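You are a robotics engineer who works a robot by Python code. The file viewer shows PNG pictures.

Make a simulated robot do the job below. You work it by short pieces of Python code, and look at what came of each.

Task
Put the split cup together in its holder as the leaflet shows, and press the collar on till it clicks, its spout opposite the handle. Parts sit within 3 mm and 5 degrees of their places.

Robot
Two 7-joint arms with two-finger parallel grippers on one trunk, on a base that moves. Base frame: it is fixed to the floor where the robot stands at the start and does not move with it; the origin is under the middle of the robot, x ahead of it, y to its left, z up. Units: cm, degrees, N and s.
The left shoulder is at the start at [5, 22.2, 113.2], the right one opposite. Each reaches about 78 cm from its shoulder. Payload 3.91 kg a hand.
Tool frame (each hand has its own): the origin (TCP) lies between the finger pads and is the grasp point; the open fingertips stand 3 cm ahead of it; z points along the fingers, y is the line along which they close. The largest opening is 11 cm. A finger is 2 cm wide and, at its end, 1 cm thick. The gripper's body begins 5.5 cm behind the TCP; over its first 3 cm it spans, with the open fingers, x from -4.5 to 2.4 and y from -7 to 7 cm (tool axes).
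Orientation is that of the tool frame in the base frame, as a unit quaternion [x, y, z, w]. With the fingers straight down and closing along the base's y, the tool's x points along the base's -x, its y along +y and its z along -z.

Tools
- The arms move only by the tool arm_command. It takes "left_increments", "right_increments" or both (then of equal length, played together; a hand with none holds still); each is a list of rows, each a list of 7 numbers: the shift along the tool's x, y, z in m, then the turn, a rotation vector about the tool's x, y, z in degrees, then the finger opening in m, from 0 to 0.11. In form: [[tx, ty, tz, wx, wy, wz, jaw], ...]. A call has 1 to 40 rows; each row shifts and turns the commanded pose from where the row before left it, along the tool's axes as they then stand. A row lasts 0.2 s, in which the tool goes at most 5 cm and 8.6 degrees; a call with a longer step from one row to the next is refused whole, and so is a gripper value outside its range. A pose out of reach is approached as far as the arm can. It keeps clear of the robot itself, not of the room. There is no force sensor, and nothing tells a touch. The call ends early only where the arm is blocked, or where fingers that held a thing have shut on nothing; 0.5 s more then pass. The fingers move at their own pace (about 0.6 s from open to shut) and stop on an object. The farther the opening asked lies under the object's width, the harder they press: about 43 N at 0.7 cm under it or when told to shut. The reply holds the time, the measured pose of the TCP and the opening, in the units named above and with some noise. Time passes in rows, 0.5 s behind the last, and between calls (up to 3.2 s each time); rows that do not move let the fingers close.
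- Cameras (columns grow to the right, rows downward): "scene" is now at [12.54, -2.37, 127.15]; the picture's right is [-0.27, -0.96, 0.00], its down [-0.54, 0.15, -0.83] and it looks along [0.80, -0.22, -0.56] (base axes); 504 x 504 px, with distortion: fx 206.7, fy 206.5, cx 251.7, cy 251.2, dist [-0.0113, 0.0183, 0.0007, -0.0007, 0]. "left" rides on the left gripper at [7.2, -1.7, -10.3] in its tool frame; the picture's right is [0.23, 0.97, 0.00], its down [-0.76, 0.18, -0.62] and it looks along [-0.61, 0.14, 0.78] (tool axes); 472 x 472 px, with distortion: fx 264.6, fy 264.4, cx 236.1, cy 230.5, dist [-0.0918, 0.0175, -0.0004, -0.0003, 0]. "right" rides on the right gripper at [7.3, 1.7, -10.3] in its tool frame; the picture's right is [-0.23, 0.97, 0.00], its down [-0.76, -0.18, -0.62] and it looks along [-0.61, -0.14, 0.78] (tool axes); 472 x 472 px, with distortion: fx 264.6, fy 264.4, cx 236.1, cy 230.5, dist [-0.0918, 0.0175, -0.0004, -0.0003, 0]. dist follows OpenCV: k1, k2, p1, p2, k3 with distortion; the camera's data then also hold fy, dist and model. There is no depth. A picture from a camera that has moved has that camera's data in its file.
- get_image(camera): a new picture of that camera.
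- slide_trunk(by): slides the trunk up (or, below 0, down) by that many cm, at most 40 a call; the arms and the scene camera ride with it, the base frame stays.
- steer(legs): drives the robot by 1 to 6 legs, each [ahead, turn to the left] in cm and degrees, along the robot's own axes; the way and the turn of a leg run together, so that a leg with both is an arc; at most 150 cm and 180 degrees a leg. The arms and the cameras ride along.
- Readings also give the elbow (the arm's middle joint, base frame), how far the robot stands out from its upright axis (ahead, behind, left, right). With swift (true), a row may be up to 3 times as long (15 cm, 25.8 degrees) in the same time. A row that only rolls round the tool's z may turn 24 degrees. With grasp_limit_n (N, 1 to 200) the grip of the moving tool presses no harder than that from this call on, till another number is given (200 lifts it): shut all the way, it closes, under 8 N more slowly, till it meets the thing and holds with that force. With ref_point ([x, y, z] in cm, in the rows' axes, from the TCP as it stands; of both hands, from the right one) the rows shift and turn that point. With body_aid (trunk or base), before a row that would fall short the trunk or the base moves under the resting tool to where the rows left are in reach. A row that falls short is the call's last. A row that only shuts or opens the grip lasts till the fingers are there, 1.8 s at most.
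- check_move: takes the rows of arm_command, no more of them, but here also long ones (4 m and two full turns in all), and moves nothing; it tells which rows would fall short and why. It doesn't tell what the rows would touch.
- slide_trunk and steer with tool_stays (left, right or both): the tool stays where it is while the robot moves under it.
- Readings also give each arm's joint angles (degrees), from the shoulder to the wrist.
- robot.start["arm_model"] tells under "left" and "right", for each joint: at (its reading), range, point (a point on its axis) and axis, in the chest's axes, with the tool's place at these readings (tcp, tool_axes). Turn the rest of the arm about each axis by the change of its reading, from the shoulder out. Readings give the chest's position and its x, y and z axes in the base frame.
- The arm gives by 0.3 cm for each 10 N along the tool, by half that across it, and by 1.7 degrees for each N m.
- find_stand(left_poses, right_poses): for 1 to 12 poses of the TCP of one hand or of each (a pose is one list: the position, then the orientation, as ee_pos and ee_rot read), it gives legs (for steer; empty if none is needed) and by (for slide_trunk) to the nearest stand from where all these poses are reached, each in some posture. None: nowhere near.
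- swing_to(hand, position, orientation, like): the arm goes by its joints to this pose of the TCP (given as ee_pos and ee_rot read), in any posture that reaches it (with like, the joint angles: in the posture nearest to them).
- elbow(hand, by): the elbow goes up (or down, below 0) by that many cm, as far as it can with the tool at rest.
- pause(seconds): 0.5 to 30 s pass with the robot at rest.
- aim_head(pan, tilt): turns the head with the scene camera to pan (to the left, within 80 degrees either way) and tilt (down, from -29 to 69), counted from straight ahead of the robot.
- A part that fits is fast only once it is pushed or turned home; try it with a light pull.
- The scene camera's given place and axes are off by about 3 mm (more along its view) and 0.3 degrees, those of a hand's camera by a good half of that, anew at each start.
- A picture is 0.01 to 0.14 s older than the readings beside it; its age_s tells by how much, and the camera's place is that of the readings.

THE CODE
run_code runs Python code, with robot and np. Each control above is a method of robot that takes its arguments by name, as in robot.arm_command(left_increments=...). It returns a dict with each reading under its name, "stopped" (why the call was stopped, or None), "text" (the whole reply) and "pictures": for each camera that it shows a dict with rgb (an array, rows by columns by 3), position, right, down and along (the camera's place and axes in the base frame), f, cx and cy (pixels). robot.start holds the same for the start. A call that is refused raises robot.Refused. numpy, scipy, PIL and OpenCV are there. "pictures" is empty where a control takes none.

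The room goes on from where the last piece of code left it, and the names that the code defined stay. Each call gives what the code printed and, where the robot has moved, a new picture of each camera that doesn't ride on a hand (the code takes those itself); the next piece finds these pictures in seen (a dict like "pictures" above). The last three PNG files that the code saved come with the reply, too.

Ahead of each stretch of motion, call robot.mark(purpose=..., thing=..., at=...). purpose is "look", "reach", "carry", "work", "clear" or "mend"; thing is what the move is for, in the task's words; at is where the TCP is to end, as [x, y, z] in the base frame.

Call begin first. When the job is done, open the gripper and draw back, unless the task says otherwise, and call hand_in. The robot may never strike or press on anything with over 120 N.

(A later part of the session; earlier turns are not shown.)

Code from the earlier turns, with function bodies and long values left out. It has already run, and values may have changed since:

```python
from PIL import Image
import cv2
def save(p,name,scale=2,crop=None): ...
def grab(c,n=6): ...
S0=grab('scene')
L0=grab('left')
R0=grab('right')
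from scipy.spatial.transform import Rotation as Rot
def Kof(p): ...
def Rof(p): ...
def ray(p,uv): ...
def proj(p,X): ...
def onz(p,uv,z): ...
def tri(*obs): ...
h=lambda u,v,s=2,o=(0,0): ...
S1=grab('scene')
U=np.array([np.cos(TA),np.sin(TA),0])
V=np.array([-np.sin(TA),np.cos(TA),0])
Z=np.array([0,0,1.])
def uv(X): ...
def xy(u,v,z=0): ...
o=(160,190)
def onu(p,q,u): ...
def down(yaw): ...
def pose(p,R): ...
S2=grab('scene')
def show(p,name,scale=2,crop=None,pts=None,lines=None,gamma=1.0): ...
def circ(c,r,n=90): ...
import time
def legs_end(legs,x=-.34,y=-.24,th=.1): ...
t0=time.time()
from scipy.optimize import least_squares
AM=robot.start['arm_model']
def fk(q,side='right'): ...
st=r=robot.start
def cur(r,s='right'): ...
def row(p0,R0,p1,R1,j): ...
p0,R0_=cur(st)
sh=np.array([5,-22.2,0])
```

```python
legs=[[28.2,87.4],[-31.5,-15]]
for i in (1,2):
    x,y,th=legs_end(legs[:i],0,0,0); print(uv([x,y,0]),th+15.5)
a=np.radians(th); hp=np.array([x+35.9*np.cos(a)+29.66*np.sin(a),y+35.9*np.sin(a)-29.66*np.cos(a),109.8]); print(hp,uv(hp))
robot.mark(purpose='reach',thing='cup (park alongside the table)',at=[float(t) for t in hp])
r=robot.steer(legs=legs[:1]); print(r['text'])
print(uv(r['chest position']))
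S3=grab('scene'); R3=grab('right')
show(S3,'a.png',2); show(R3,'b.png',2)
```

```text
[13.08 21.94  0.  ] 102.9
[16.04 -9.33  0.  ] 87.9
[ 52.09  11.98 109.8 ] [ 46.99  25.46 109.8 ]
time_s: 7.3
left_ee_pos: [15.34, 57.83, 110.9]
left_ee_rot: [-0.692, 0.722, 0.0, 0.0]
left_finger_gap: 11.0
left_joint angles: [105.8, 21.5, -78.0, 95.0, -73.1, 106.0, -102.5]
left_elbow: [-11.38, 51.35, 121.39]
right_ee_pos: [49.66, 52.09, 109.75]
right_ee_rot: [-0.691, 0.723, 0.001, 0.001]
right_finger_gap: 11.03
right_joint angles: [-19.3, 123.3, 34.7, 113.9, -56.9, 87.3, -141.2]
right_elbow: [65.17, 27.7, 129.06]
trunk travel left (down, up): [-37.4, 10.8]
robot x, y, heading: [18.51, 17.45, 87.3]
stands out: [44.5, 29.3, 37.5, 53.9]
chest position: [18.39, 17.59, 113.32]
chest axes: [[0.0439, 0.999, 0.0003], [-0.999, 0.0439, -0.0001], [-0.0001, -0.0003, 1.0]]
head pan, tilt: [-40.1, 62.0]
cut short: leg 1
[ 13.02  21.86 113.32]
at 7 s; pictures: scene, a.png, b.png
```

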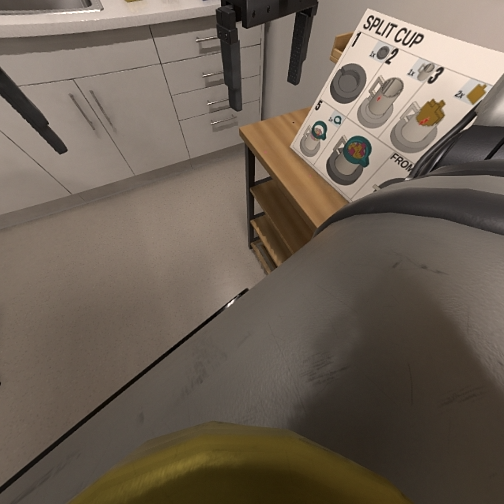

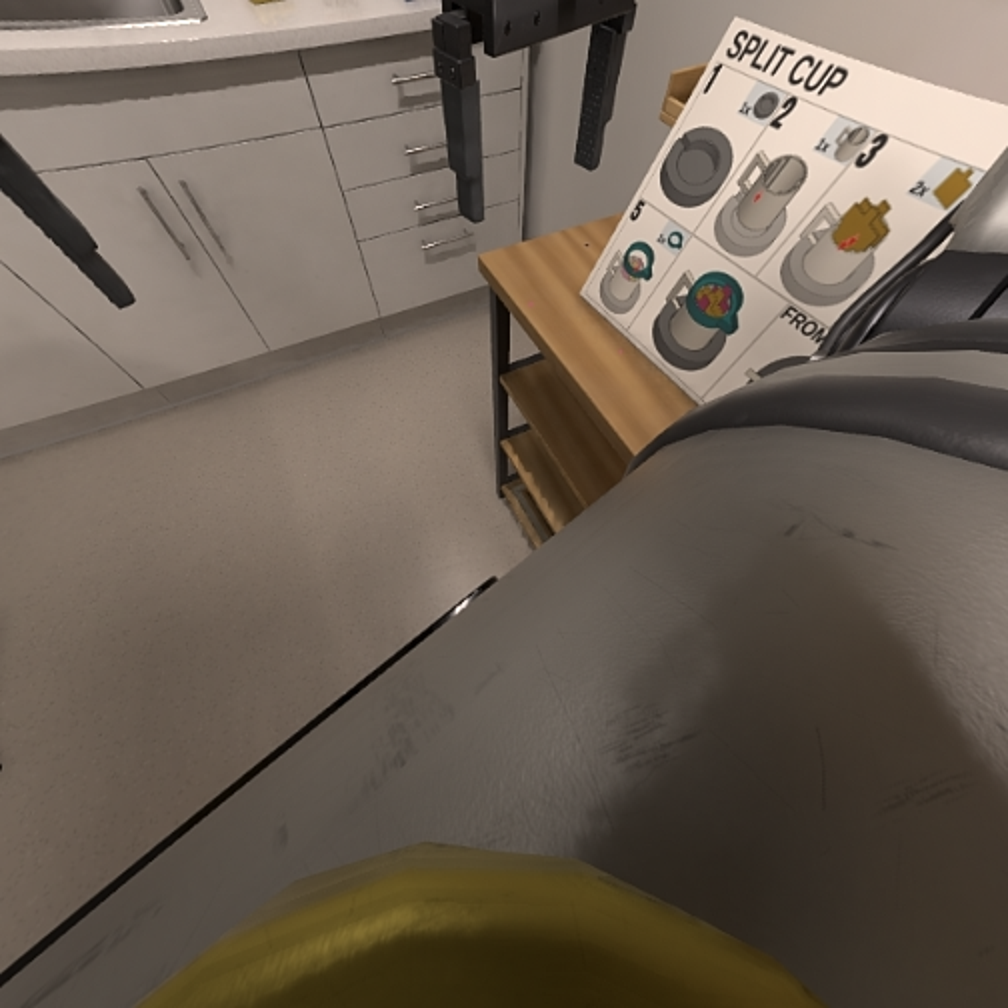

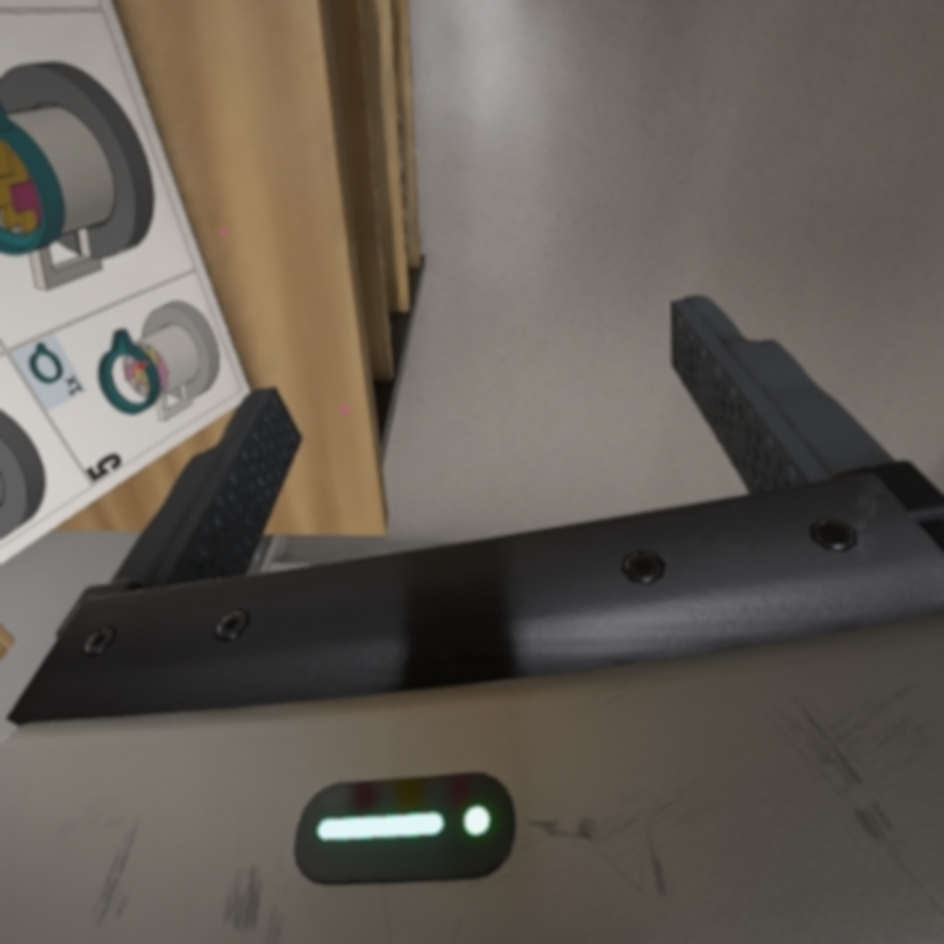

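```python
print({k:v for k,v in r.items() if k not in('pictures','text')})
show(S3,'a.png',5,(280,0,504,210))
print('leg foot',uv(onz(R3,h(424,262),0)),uv(onz(S3,h(498,497),0)), uv(tri((R3,h(424,262)),(S3,h(500,497)))[0]))
for z in [6,10,14]: print('low shelf',uv(onz(R3,h(419,262),z)),uv(onz(R3,h(411,10),z)))
print('table corner',uv(tri((R3,h(386,535)),(S3,h(478,256)),(S1,h(258,467)))[0]), uv(onz(R3,h(320,5),82)))
print('leaf tl',uv(tri((S3,h(735,16)),(S1,h(371,330)))[0]),'bl',uv(tri((S3,h(580,294)),(S1,h(341,471)),(R3,h(250,395)))[0]))
```

```text
{'stopped': None, 'time_s': 7.3, 'left_ee_pos': [15.34, 57.83, 110.9], 'left_ee_rot': [-0.692, 0.722, 0.0, 0.0], 'left_finger_gap': 11.0, 'left_joint angles': [105.8, 21.5, -78.0, 95.0, -73.1, 106.0, -102.5], 'left_elbow': [-11.38, 51.35, 121.39], 'right_ee_pos': [49.66, 52.09, 109.75], 'right_ee_rot': [-0.691, 0.723, 0.001, 0.001], 'right_finger_gap': 11.03, 'right_joint angles': [-19.3, 123.3, 34.7, 113.9, -56.9, 87.3, -141.2], 'right_elbow': [65.17, 27.7, 129.06], 'trunk travel left (down, up)': [-37.4, 10.8], 'robot x, y, heading': [18.51, 17.45, 87.3], 'stands out': [44.5, 29.3, 37.5, 53.9], 'chest position': [18.39, 17.59, 113.32], 'chest axes': [[0.0439, 0.999, 0.0003], [-0.999, 0.0439, -0.0001], [-0.0001, -0.0003, 1.0]], 'head pan, tilt': [-40.1, 62.0], 'cut short': 'leg 1'}
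leg foot [45.11 93.89  0.  ] [44.22 93.   -0.  ] [45.74 95.17 -4.62]
low shelf [45.62 91.98  6.  ] [44.45 48.14  6.  ]
low shelf [45.22 90.71 10.  ] [44.09 48.41 10.  ]
low shelf [44.81 89.44 14.  ] [43.72 48.67 14.  ]
table corner [43.5  96.41 81.23] [42.67 52.88 82.  ]
leaf tl [ 68.29  80.73 107.64] bl [52.87 78.91 81.9 ]
at 7 s; pictures: a.png
```

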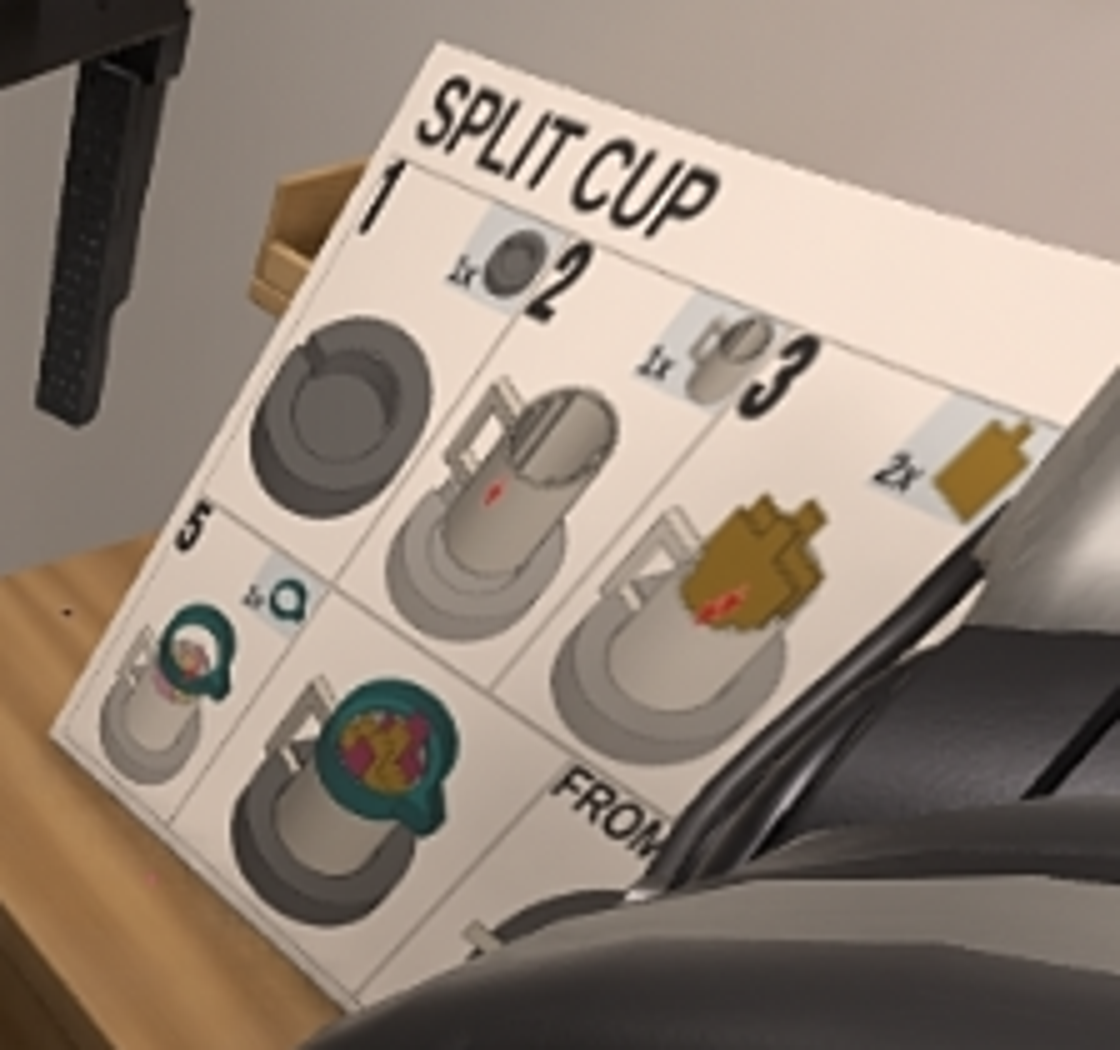

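```python
legs=[[-7,-5],[-20,-7],[-6,-11]]
x,y,th=legs_end(legs,18.39,17.59,87.5); print(uv([x,y,0]),th+15.5)
a=np.radians(th); hp=np.array([x+35.9*np.cos(a)+29.66*np.sin(a),y+35.9*np.sin(a)-29.66*np.cos(a),109.8]); print(uv(hp))
robot.mark(purpose='reach',thing='cup (park alongside the table)',at=[float(t) for t in hp])
r=robot.steer(legs=legs); print(r['text'],r['stopped'])
print(uv(r['chest position']))
robot.mark(purpose='look',thing='holder and cup',at=r['right_ee_pos'])
r=robot.aim_head(pan=-35,tilt=32)
S4=grab('scene'); R4=grab('right')
show(S4,'a.png',2); show(R4,'b.png',2)
```

```text
[ 15.39 -10.91   0.  ] 80.0
[ 50.84  19.29 109.8 ]
time_s: 10.9
left_ee_pos: [18.81, 47.48, 110.9]
left_ee_rot: [-0.65, 0.76, 0.0, 0.0]
left_finger_gap: 11.0
left_joint angles: [105.8, 21.4, -78.0, 94.9, -73.1, 106.0, -102.5]
left_elbow: [-8.42, 43.87, 121.23]
right_ee_pos: [52.36, 37.81, 109.8]
right_ee_rot: [-0.65, 0.76, 0.0, 0.0]
right_finger_gap: 11.03
right_joint angles: [-19.3, 123.3, 34.7, 113.9, -56.9, 87.3, -141.2]
right_elbow: [65.01, 12.09, 128.91]
trunk travel left (down, up): [-37.4, 10.8]
robot x, y, heading: [17.28, 7.46, 81.1]
stands out: [44.6, 29.3, 37.5, 53.9]
chest position: [17.31, 7.12, 113.27]
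chest axes: [[0.1556, 0.9878, 0.0], [-0.9878, 0.1556, 0.0], [0.0, 0.0, 1.0]]
head pan, tilt: [-40.1, 62.0]
stopped in leg 2: the robot was blocked (the scanner: something stands in the base's way); the commanded pose is now the measured one stopped in leg 2: the robot was blocked (the scanner: something stands in the base's way); the commanded pose is now the measured one
[ 14.78  11.49 113.27]
at 12 s; pictures: scene, a.png, b.png
```

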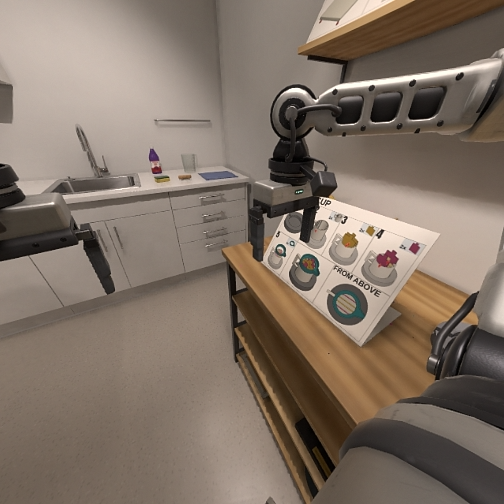

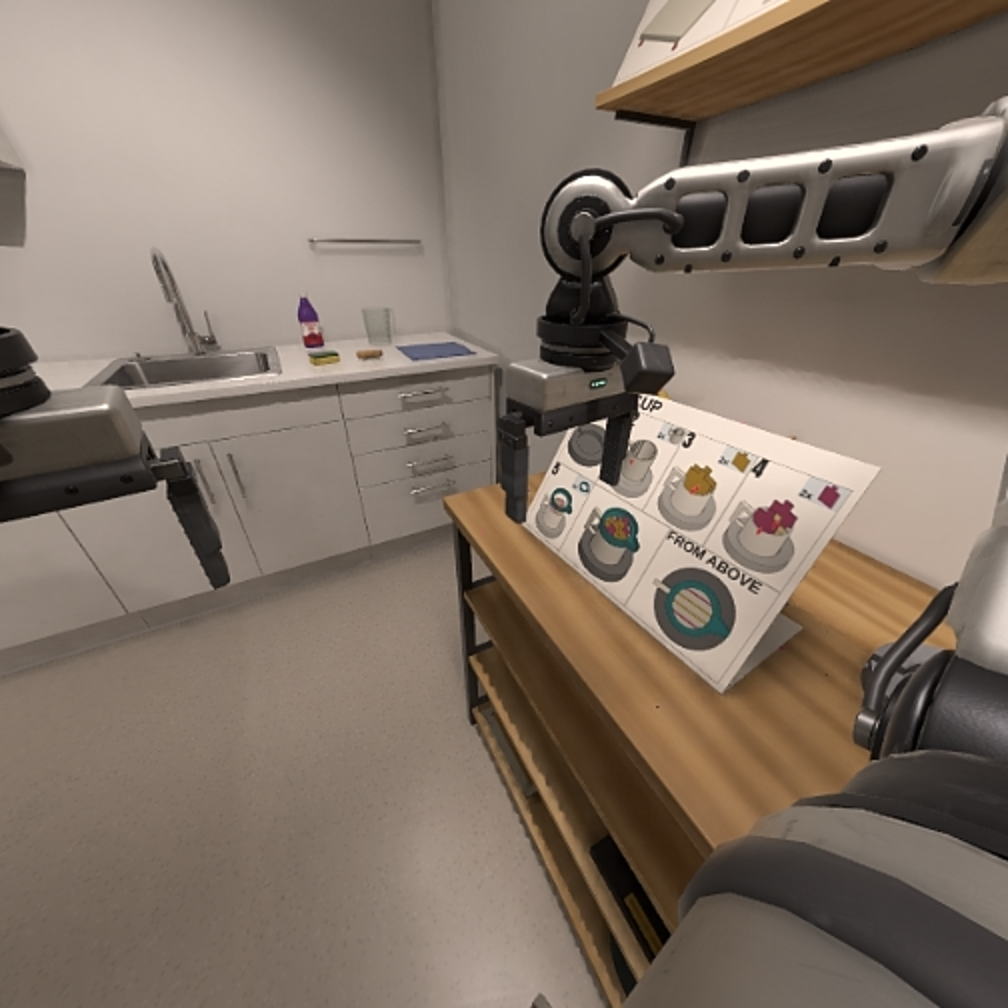

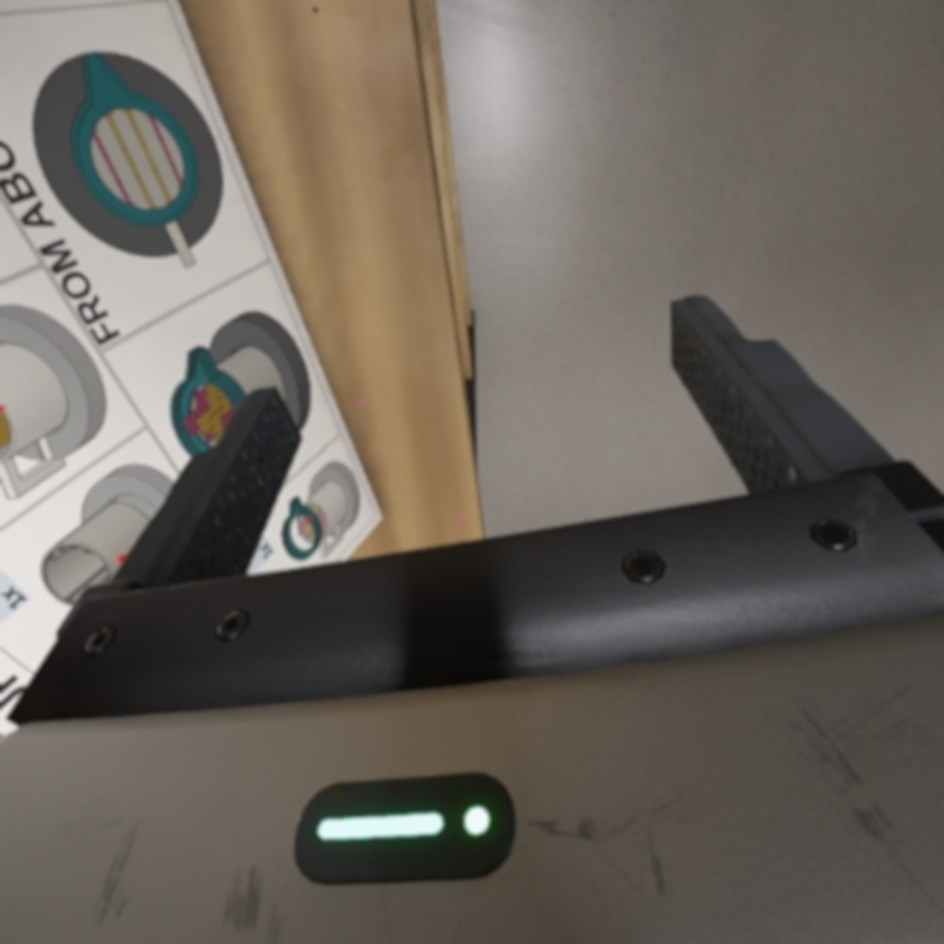

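```python
legs=[[0,-8.6],[-23,0],[0,-11]]
x,y,th=legs_end(legs,17.31,7.12,81.05); print(uv([x,y,0]),th+15.5)
a=np.radians(th); hp=np.array([x+35.9*np.cos(a)+29.66*np.sin(a),y+35.9*np.sin(a)-29.66*np.cos(a),109.8]); print(uv(hp))
robot.mark(purpose='reach',thing='cup (park alongside the table)',at=[float(t) for t in hp])
r=robot.steer(legs=legs); print(r['text'],r['stopped'])
print(uv(r['chest position']))
S5=grab('scene'); R5=grab('right')
show(S5,'a.png',2); show(R5,'b.png',2); show(R4,'c.png',7,(0,10,130,150))
```

```text
[ 13.95 -11.5    0.  ] 76.95
[ 50.96  16.78 109.8 ]
time_s: 15.6
left_ee_pos: [25.09, 22.22, 110.86]
left_ee_rot: [-0.512, 0.859, 0.001, 0.0]
left_finger_gap: 11.0
left_joint angles: [105.9, 21.3, -77.9, 94.9, -73.1, 106.0, -102.4]
left_elbow: [-2.11, 28.0, 121.35]
right_ee_pos: [53.54, 2.06, 109.73]
right_ee_rot: [-0.512, 0.859, 0.0, 0.0]
right_finger_gap: 11.03
right_joint angles: [-19.3, 123.3, 34.7, 113.9, -56.9, 87.2, -141.2]
right_elbow: [56.65, -26.67, 128.96]
trunk travel left (down, up): [-37.4, 10.8]
robot x, y, heading: [10.09, -15.55, 61.7]
stands out: [44.5, 29.3, 37.4, 53.9]
chest position: [10.32, -15.29, 113.38]
chest axes: [[0.4751, 0.8799, 0.0], [-0.8799, 0.4751, 0.0], [0.0001, 0.0, 1.0]]
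head pan, tilt: [-35.0, 31.9] None
[ 14.03 -11.98 113.38]
at 16 s; pictures: scene, a.png, b.png, c.png
```

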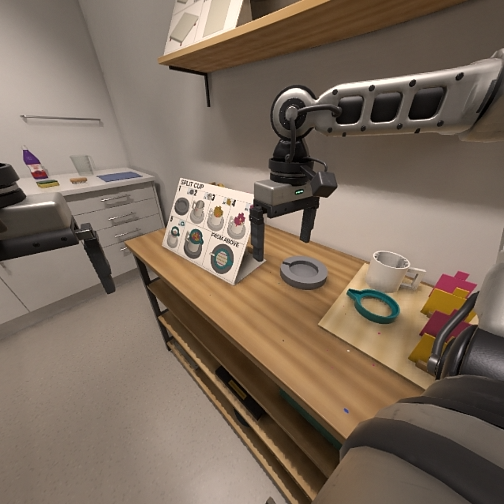

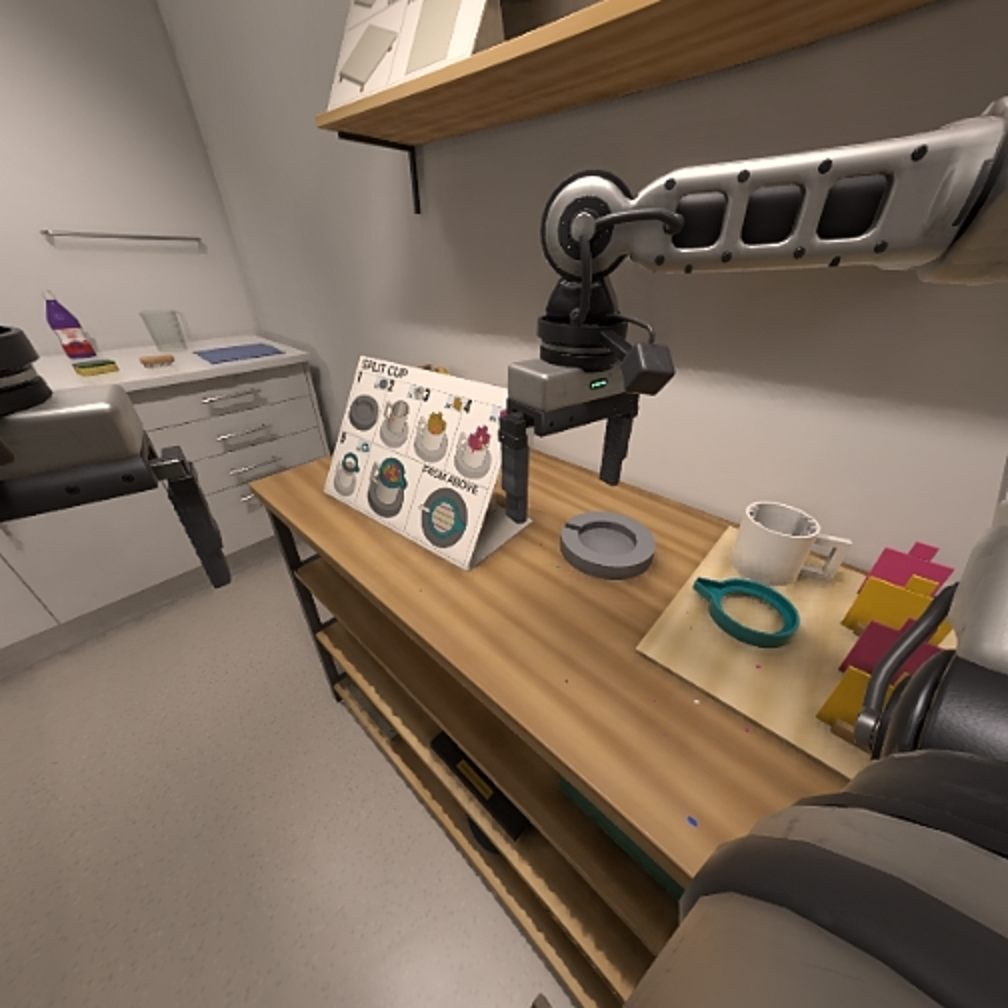

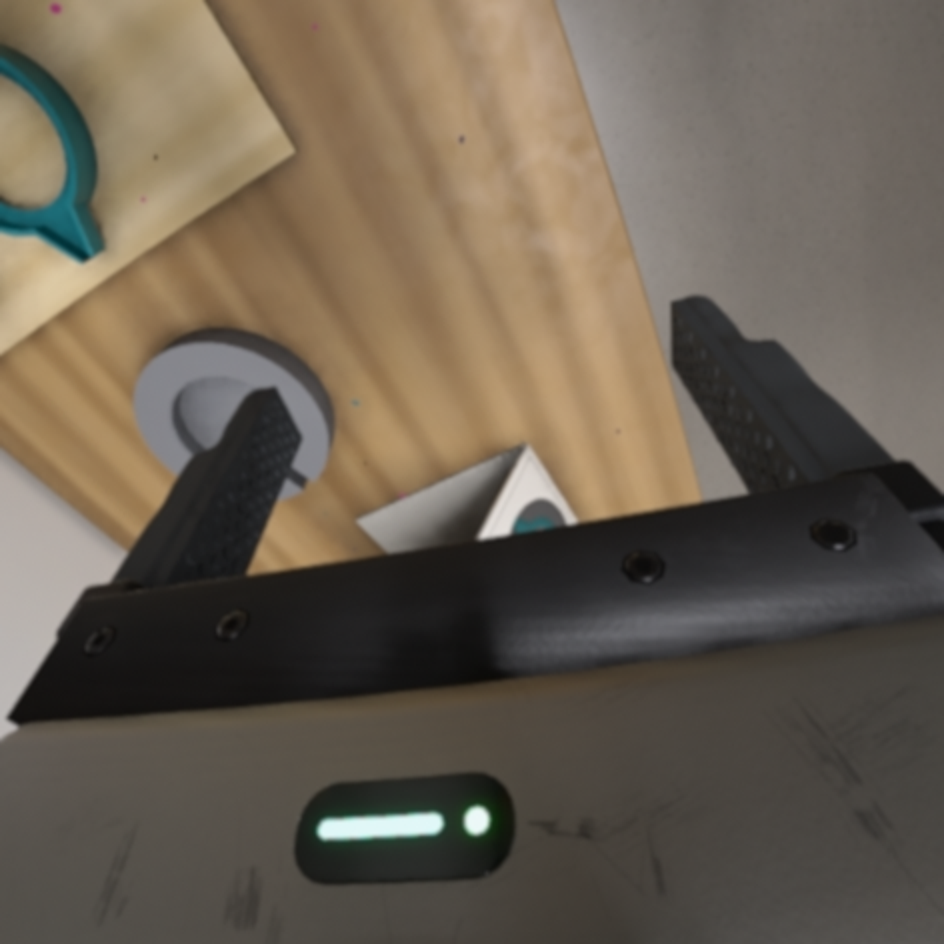

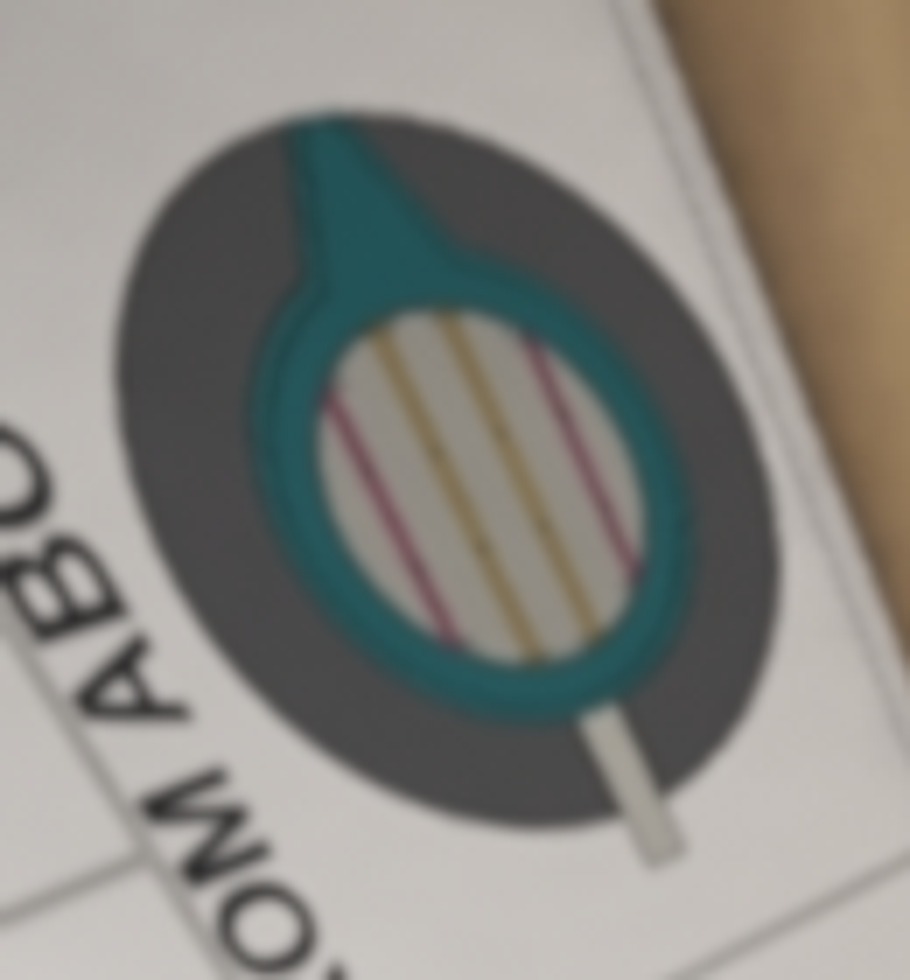

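```python
TM=np.stack([U,V,Z])  # base -> table frame
def T(p):
    if p.get('T'): return p
    q=dict(p); q['T']=True
    for k in ['position','right','down','along']: q[k]=TM@p[k]
    return q
S0,S1,S2,S3,S4,S5,R0,R3,R4,R5,L0=[T(p) for p in (S0,S1,S2,S3,S4,S5,R0,R3,R4,R5,L0)]
# leaflet plane
bl=tri((S3,h(580,294)),(S1,h(341,471)),(R4,h(384,518)),(S5,h(324,492)));print(bl)
br=tri((S4,h(723,693)),(S1,h(511,535)),(R5,h(525,444)),(S5,h(467,570)));print(br)
tl=tri((S3,h(735,16)),(S1,h(371,330)),(S5,h(360,356)));print(tl)
ex=br[0]-bl[0];ex[2]=0;W=np.linalg.norm(ex);ex/=W; ey=tl[0]-bl[0];ey-=ex*(ey@ex);H=np.linalg.norm(ey);ey/=H;print(W,H)
def ortho(p,o,ex,ey,xr,yr,s):
    xs=np.arange(xr[0],xr[1],1/s);ys=np.arange(yr[1],yr[0],-1/s)
    X=o+xs[None,:,None]*ex+ys[:,None,None]*ey
    Xc=(X-p['position'])@Rof(p); x=Xc[...,0]/Xc[...,2];y=Xc[...,1]/Xc[...,2];r2=x*x+y*y;k=p['dist'];d=1+k[0]*r2+k[1]*r2*r2
    mx=p['f']*(x*d+2*k[2]*x*y+k[3]*(r2+2*x*x))+p['cx'];my=p['fy']*(y*d+k[2]*(r2+2*y*y)+2*k[3]*x*y)+p['cy']
    return np.clip(cv2.remap(np.asarray(p['rgb'],np.float32),mx.astype(np.float32),my.astype(np.float32),cv2.INTER_CUBIC),0,255).astype(np.uint8)
LF=ortho(R4,bl[0],ex,ey,(26,42),(0,14),60); Image.fromarray(LF).save('a.png')
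show(S5,'b.png',6,(270,235,450,335)); show(R5,'c.png',4,(0,0,260,260))
print('dot',tri((S0,h(415,623)),(L0,h(370,328)),(R0,h(871,325)),(R5,h(461,139)),(S5,h(566,681))))
print('board',tri((S0,h(400,576,6,o)),(R5,h(294,152)),(S5,h(638,650))))
print('pinkdot',tri((S0,h(635,477,6,o)),(R5,h(55,8)),(S5,h(758,666)),(R0,h(623,489))))
```

```text
(array([52.95, 79.38, 81.74]), [array([-0.1, -1.1]), array([-0.3,  0.2]), array([-0.6, -1.4]), array([0., 0.])])
(array([55.89, 37.03, 82.23]), [array([ 0.7, -0. ]), array([-0.5,  0.3]), array([0.3, 0.6]), array([0.4, 0.1])])
(array([ 67.71,  80.13, 107.87]), [array([ 0.3, -0.3]), array([-0.3, -0.1]), array([0.2, 0.3])])
42.459102852077045 30.016343979452824
dot (array([50.12, 13.09, 82.15]), [array([0.1, 0.5]), array([0.4, 0.4]), array([0.5, 0.1]), array([1.3, 1. ]), array([1.4, 0.2])])
board (array([60.  ,  8.86, 82.43]), [array([0.3, 0.1]), array([1.1, 0.8]), array([ 0.3, -0.2])])
pinkdot (array([67.57, -3.74, 82.83]), [array([0.4, 0.2]), array([2.5, 2.3]), array([1.4, 0.2]), array([0.8, 0.2])])
at 16 s; pictures: a.png, b.png, c.png
```

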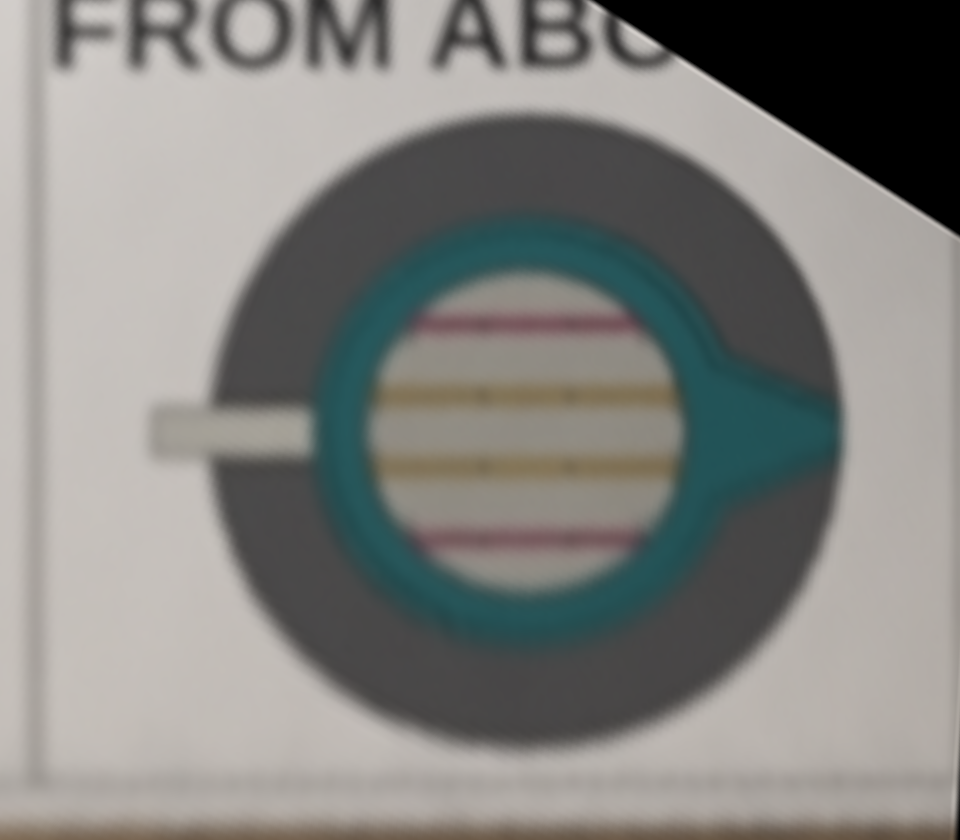

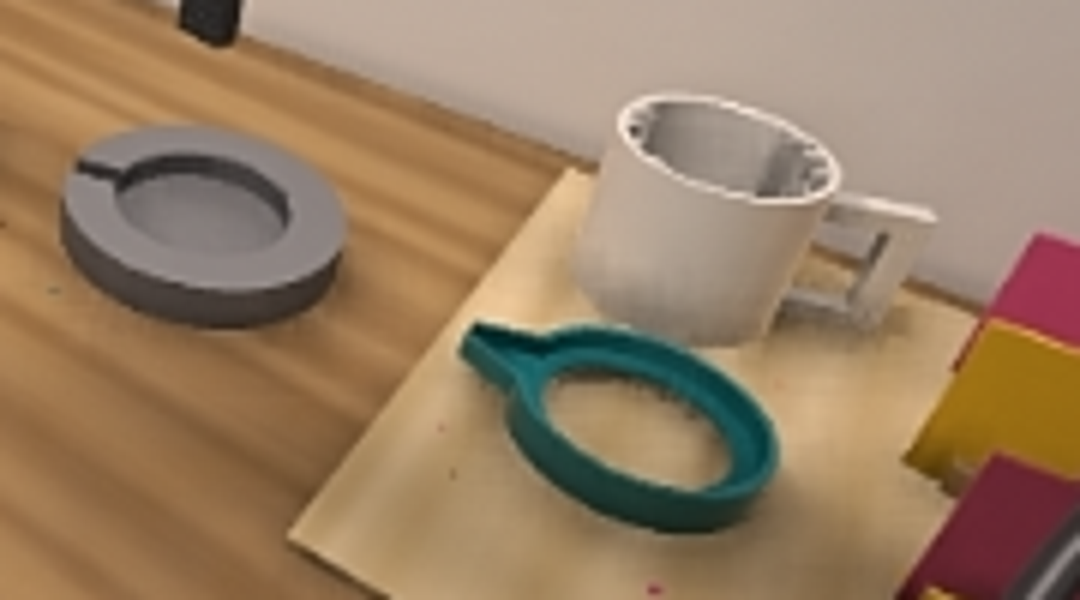

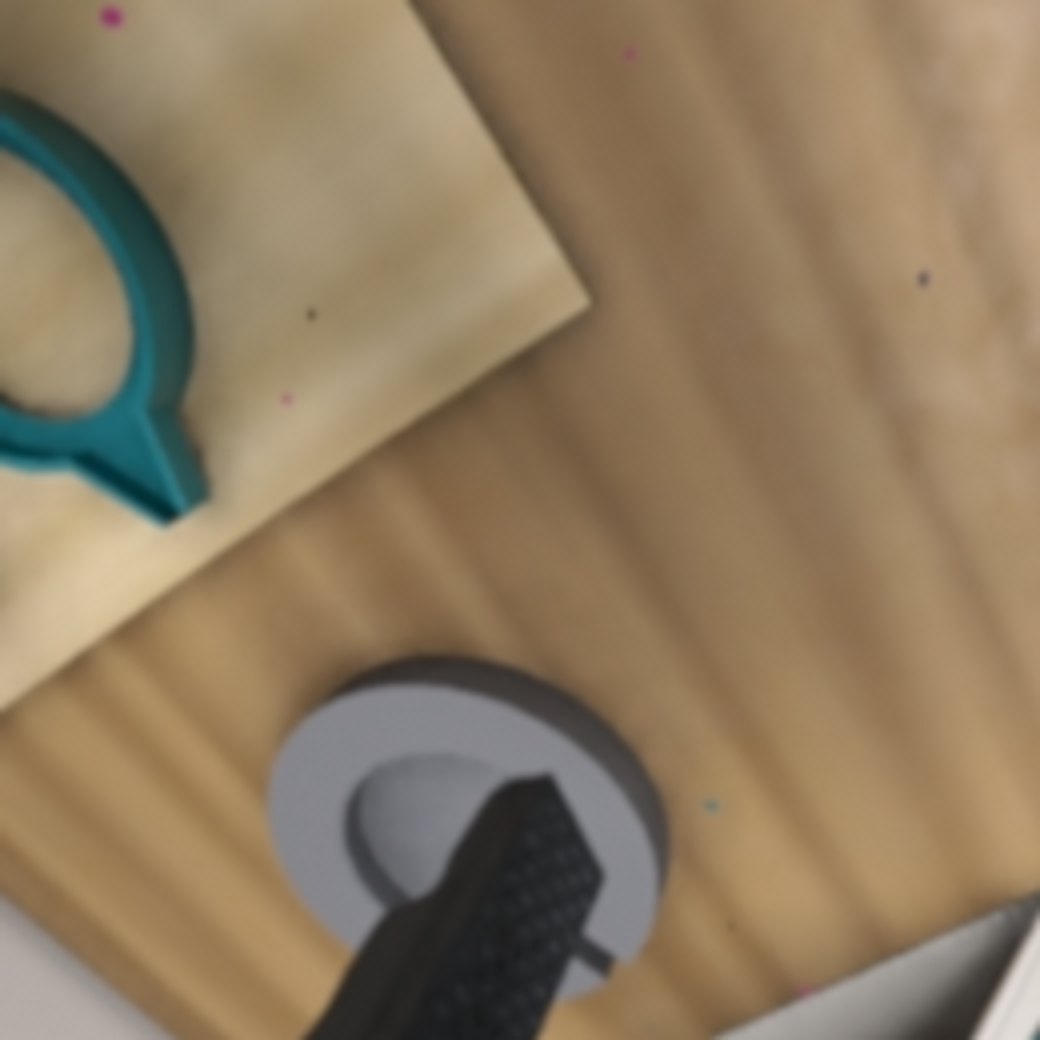

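```python
from scipy.ndimage import map_coordinates, gaussian_filter
from scipy.spatial.transform import Slerp
from scipy.interpolate import PchipInterpolator
def arc(c,r,a0=0,a1=360,n=60):
    t=np.radians(np.linspace(a0,a1,n)); return np.array(c)+r*np.c_[np.cos(t),np.sin(t),0*t]
def edges(p,X,w=2.5,thr=4):
    q=proj(p,X); t=np.gradient(q,axis=0); t/=np.linalg.norm(t,axis=1)[:,None]+1e-9; n=np.c_[-t[:,1],t[:,0]]
    s=np.arange(-w-1,w+1.01,.1); Q=q[:,None]+s[None,:,None]*n[:,None]
    if 'sm' not in p: p['sm']=[gaussian_filter(np.asarray(p['rgb'],float)[...,c],.5) for c in range(3)]
    pr=np.stack([map_coordinates(p['sm'][c],[Q[...,1],Q[...,0]],order=3,mode='nearest') for c in range(3)],-1)
    g=np.linalg.norm(np.gradient(pr,.1,axis=1),axis=2)[:,10:-10]; s=s[10:-10]; i=g.argmax(1)
    Wd=p['rgb'].shape[0]
    ok=(g.max(1)>thr)&(i>0)&(i<len(s)-1)&(q.min(1)>2)&(q.max(1)<Wd-3)
    return q+s[i,None]*n,n,ok
def efit(model,x0,ws=(3,2,1.5),prior=None,thr=4):
    x=np.array(x0,float)
    for w in ws:
        E=[edges(p,X,w,thr) for p,X in model(x)]
        def res(x):
            r=[(((proj(p,X)-e[0])*e[1]).sum(1))[e[2]] for (p,X),e in zip(model(x),E)]
            if prior: r.append(prior(x))
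            return np.concatenate(r)
        s=least_squares(res,x,loss='soft_l1',f_scale=.3); x=s.x
    print('fit',np.round(x,3).tolist(),'n',len(s.fun),'mad',round(float(np.median(abs(s.fun))),3))
    return x
def panel(items,name,cols=2):
    ims=[]
    for kw in items:
        show(name='/tmp/t.png',**kw); ims.append(Image.open('/tmp/t.png').copy())
    w=max(i.width for i in ims);hh=max(i.height for i in ims);rows=-(-len(ims)//cols)
    o=Image.new('RGB',(w*min(cols,len(ims)),hh*rows))
    for k,i in enumerate(ims): o.paste(i,(k%cols*w,k//cols*hh))
    o.save(name)
def around(p,X,w): c=np.round(proj(p,X)).astype(int); return (c[0]-w,c[1]-w,c[0]+w,c[1]+w)
def mh(x):
    L=[]
    for p in (S0,S1,S2,S5):
        L+=[(p,arc([x[0],x[1],x[2]],x[3])),(p,arc([x[0],x[1],x[2]],x[4],-60,80)),(p,arc([x[0],x[1],82],x[3],140,260))]
    L+=[(R5,arc([x[0],x[1],x[2]],x[3],150,360)),(R5,arc([x[0],x[1],x[2]],x[4],-70,10,20))]
    return L
xh=efit(mh,[75.9,22.9,85,7.9,4.95])
def mc(x):
    L=[]
    for p in (S0,S1,S2,S5):
        L+=[(p,arc([x[0],x[1],x[2]],x[3])),(p,arc([x[0],x[1],82.5],x[3]+.35,120,250))]
    return L
xc=efit(mc,[89.3,1.2,91.8,4.5])
panel([dict(p=p,scale=7,crop=around(p,[xh[0],xh[1],84],w),lines=[arc(xh[:3],xh[3]),arc(xh[:3],xh[4]),arc([*xh[:2],82],xh[3])]) for p,w in [(S2,38),(S5,38)]]+[dict(p=p,scale=7,crop=around(p,[xc[0],xc[1]-1,87],38),lines=[arc(xc[:3],xc[3]),arc([*xc[:2],82.5],xc[3]+.35)]) for p in (S2,S5)],'a.png')
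print('handle tip',onz(S5,h(930,212,6,(270,235)),90),onz(S0,h(672,173,6,o),90))
print('notch',onz(S5,h(78,163,6,(270,235)),xh[2]),onz(S5,h(122,172,6,(270,235)),xh[2]),onz(R5,h(615,958,4),xh[2]),onz(R5,h(607,978,4),xh[2]))
```

```text
fit [76.541, 23.206, 84.644, 8.074, 4.747] n 681 mad 0.351
fit [88.887, 1.391, 92.03, 4.32] n 449 mad 0.414
handle tip [93.05 -7.2  90.  ] [92.76 -7.35 90.  ]
notch [74.65 30.9  84.64] [75.64 28.41 84.64] [74.21 30.21 84.64] [75.28 31.01 84.64]
at 16 s; pictures: t.png, a.png
```

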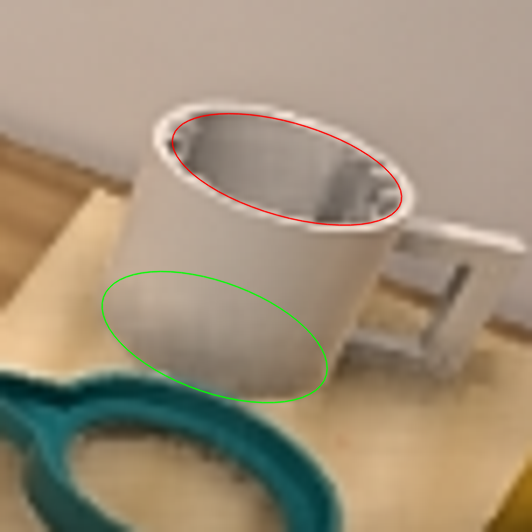

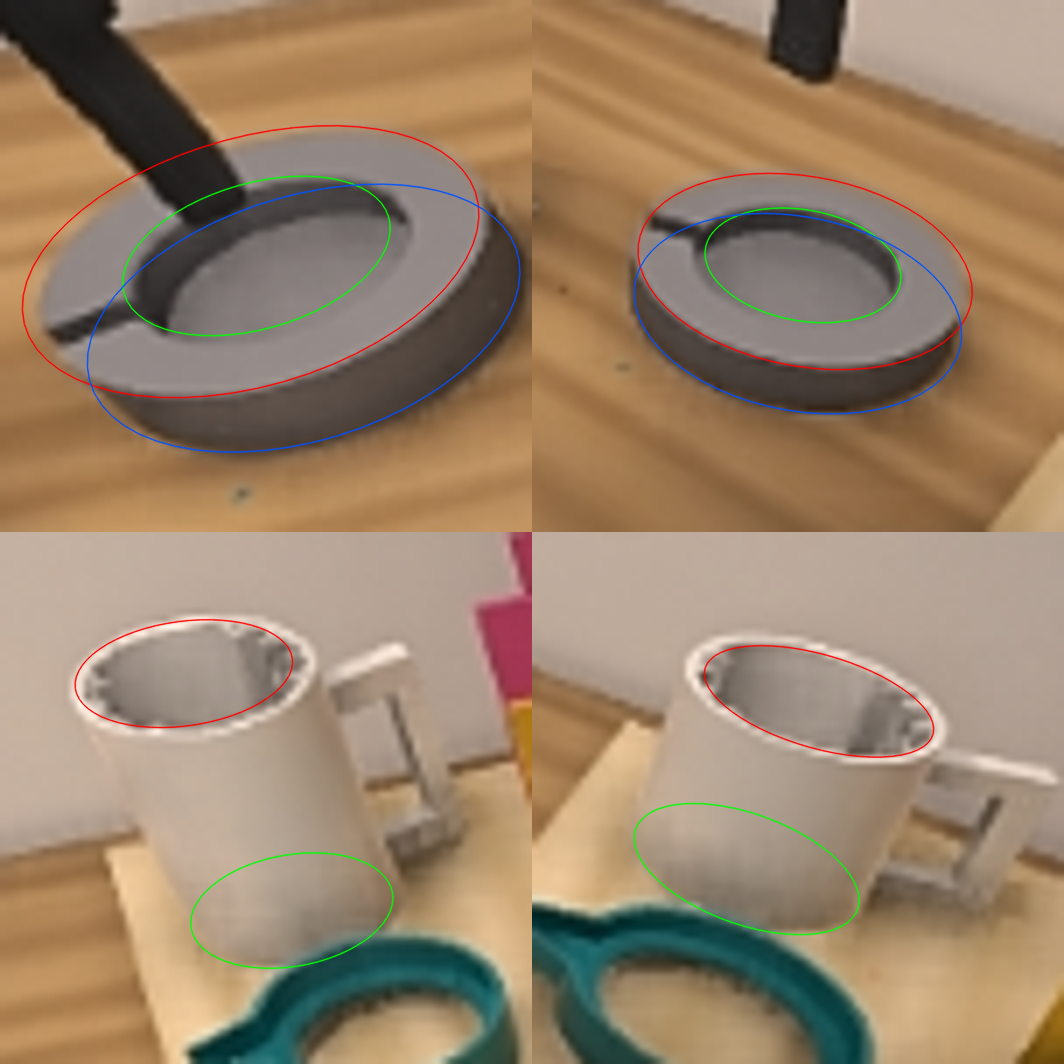

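```python
def panel(items,name,cols=2):
    import io
    ims=[]
    for kw in items:
        show(name='/tmp/t.bmp',**kw); ims.append(Image.open('/tmp/t.bmp').copy())
    w=max(i.width for i in ims);hh=max(i.height for i in ims);rows=-(-len(ims)//cols)
    o=Image.new('RGB',(w*min(cols,len(ims)),hh*rows))
    for k,i in enumerate(ims): o.paste(i,(k%cols*w,k//cols*hh))
    o.save(name)
def meas(r):
    p,R=cur(r); return TM@p,TM@R
def yawof(R): return float(np.degrees(np.arctan2(R[1,0],R[0,0])))
class St: pass
C=St(); C.p,C.R=meas(r); C.j=11.; C.r=r
def plan(wps,p0=None,R0=None,j0=None,v=3.5,w=7.5,n=None,ease=True):
    # wps: list of (pos, R or yaw, jaw); smooth path through them
    ps=[C.p if p0 is None else p0]+[np.array(a[0],float) for a in wps]
    Rs=[C.R if R0 is None else R0]+[down(a[1]) if np.isscalar(a[1]) else a[1] for a in wps]
    js=[C.j if j0 is None else j0]+[a[2] for a in wps]
    d=[max(np.linalg.norm(ps[i+1]-ps[i])/v,np.degrees(Rot.from_matrix(Rs[i].T@Rs[i+1]).magnitude())/w,1e-3) for i in range(len(wps))]
    s=np.r_[0,np.cumsum(d)]; fp=PchipInterpolator(s,np.array(ps)); fr=Slerp(s,Rot.from_matrix(np.array(Rs)))
    N=n or max(1,int(np.ceil(s[-1]+(1.5 if ease else 0))))
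    while True:
        wt=np.ones(N)
        if ease and N>=3: wt[0]=wt[-1]=.45
        if ease and N>=6: wt[1]=wt[-2]=.8
        t=np.clip(np.r_[0,np.cumsum(wt)]/wt.sum()*s[-1],0,s[-1]); Pp=fp(t); RR=fr(t).as_matrix(); J=np.interp(t,s,js)
        rows=[row(Pp[i],RR[i],Pp[i+1],RR[i+1],J[i+1]) for i in range(N)]; a=np.array(rows)
        if np.linalg.norm(a[:,:3],axis=1).max()<.049 and np.linalg.norm(a[:,3:6],axis=1).max()<8.55: return rows
        N+=1
def integ(rows,p,R):
    for a in rows: p=p+R@np.array(a[:3])*100; R=R@Rot.from_rotvec(a[3:6],degrees=True).as_matrix()
    return p,R
def status(r):
    p,R=meas(r)
    print('t',r['time_s'],'tcp',p,'err',p-C.p,'yaw %.2f'%yawof(R),'roterr',Rot.from_matrix(R@C.R.T).as_rotvec(degrees=True),'gap',r['right_finger_gap'],'\n q',r['right_joint angles'],'elbow',TM@r['right_elbow'],'chest',TM@r['chest position'],'stopped',r['stopped'],{k:v for k,v in r.items() if k not in robot.start})
def run(rows,**kw):
    for i in range(0,len(rows),40):
        rr=rows[i:i+40]
        r=robot.arm_command(right_increments=rr,**kw)
        C.p,C.R=integ(rr,C.p,C.R); C.j=rr[-1][6]*100; C.r=r; status(r)
        if r['stopped']: print(r['text']); C.p,C.R=meas(r); break
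    return r
def go(wps,kw={},**k): return run(plan(wps,**k),**kw)
def mark(purpose,thing,p): robot.mark(purpose=purpose,thing=thing,at=[round(float(t),1) for t in TM.T@np.array(p,float)])
def chk(wps):
    p,R=C.p,C.R; rows=[]
    for a in wps:
        R1=down(a[1]) if np.isscalar(a[1]) else a[1]; p1=np.array(a[0],float); rows.append(row(p,R,p1,R1,11)); p,R=p1,R1
    print(robot.check_move(right_increments=rows)['text'])
def snap(n=6):
    p=T(grab('right',n)); p['tcp'],p['Rt']=meas(C.r); p['cmd']=(C.p.copy(),C.R.copy()); p['gap']=C.r['right_finger_gap']; p['r']=C.r; return p
print(C.p,yawof(C.R))
chk([([75,8,106],-85),([89,1.3,100],-70),([89,1.3,90],-70),([89,1.3,96],-70),([83,12,98],16),([76.3,23,96],103),([76.3,23,90],103),([76.3,23,100],103),([65.4,-14.7,100],90),([65.4,-14.7,94],90),([65.4,-14.7,106],90),([76.3,23,106],103),([76.3,23,95],103),([76.3,23,100],103),([92.5,-14.7,100],90),([92.5,-14.7,94],90),([92.5,-14.7,100],90),([76.3,23,106],103)])
```

```text
[ 51.04  16.29 109.73] -102.90657216721475
right hand would fall short: row 1, 2, 3, 4, 5, 6 (row 1: joint 7 at its end (1 is at the shoulder); short by 10.1 cm and 7.0 degrees; another posture of the arm reaches the last pose; with body_aid the robot looks for a place from which the rows are in reach)
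at 16 s; pictures: scene
```

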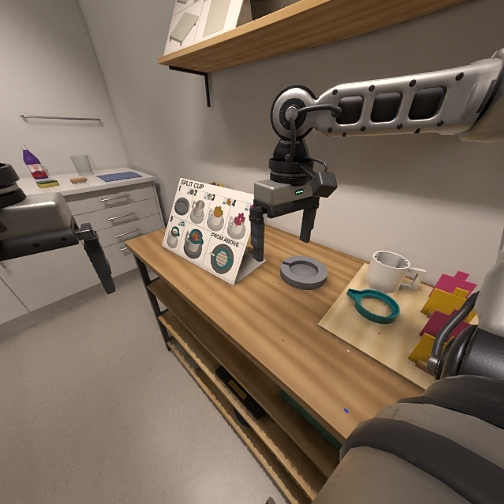

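```python
chk([([63,15,107],170),([74,9,104],70),([89,1.3,100],-70),([89,1.3,90],-70),([89,1.3,96],-70),([83,12,98],16),([76.3,23,96],103),([76.3,23,90],103),([76.3,23,100],103),([65.4,-14.7,100],90),([65.4,-14.7,94],90),([65.4,-14.7,106],90),([76.3,23,106],103),([76.3,23,95],103),([76.3,23,100],103),([92.5,-14.7,100],90),([92.5,-14.7,94],90),([92.5,-14.7,100],90),([76.3,23,106],103),([76.3,23,95],103),([76,0,100],90),([76,0,86],90),([76,0,100],90),([76,11,100],0),([76.3,23,100],-77),([76.3,23,94],-77)])
camt=C.R.T@(R5['position']-C.p); camR=C.R.T@Rof(R5); print(camt,camR.T)
p_,R_=meas(robot.start); print(R_.T@(R0['position']-p_), Rot.from_matrix(R_.T@Rof(R0)@camR.T).as_rotvec(degrees=True))
def virt(p,R,base=R5):
    if np.isscalar(R): R=down(R)
    q=dict(base); q['position']=np.array(p)+R@camt; M=R@camR; q['right'],q['down'],q['along']=M.T; return q
ls=[arc([76.3,23,84.8],7.9),arc([76.3,23,84.8],4.9),arc([89,1.3,92],4.8),arc([76,-.5,84.5],5.35)]
panel([dict(p=virt(p,y),scale=1,lines=ls) for p,y in [([62,16,105],200),([65,16,104],180),([68,16,103],180),([68,17,103],160)]],'a.png')
```

```text
every row is in reach
[  7.45   1.68 -10.42] [[-0.23  0.97 -0.  ]
 [-0.76 -0.18 -0.62]
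 [-0.61 -0.14  0.78]]
[  7.28   1.5  -10.38] [-0.07  0.1   0.02]
at 16 s; pictures: scene, a.png
```

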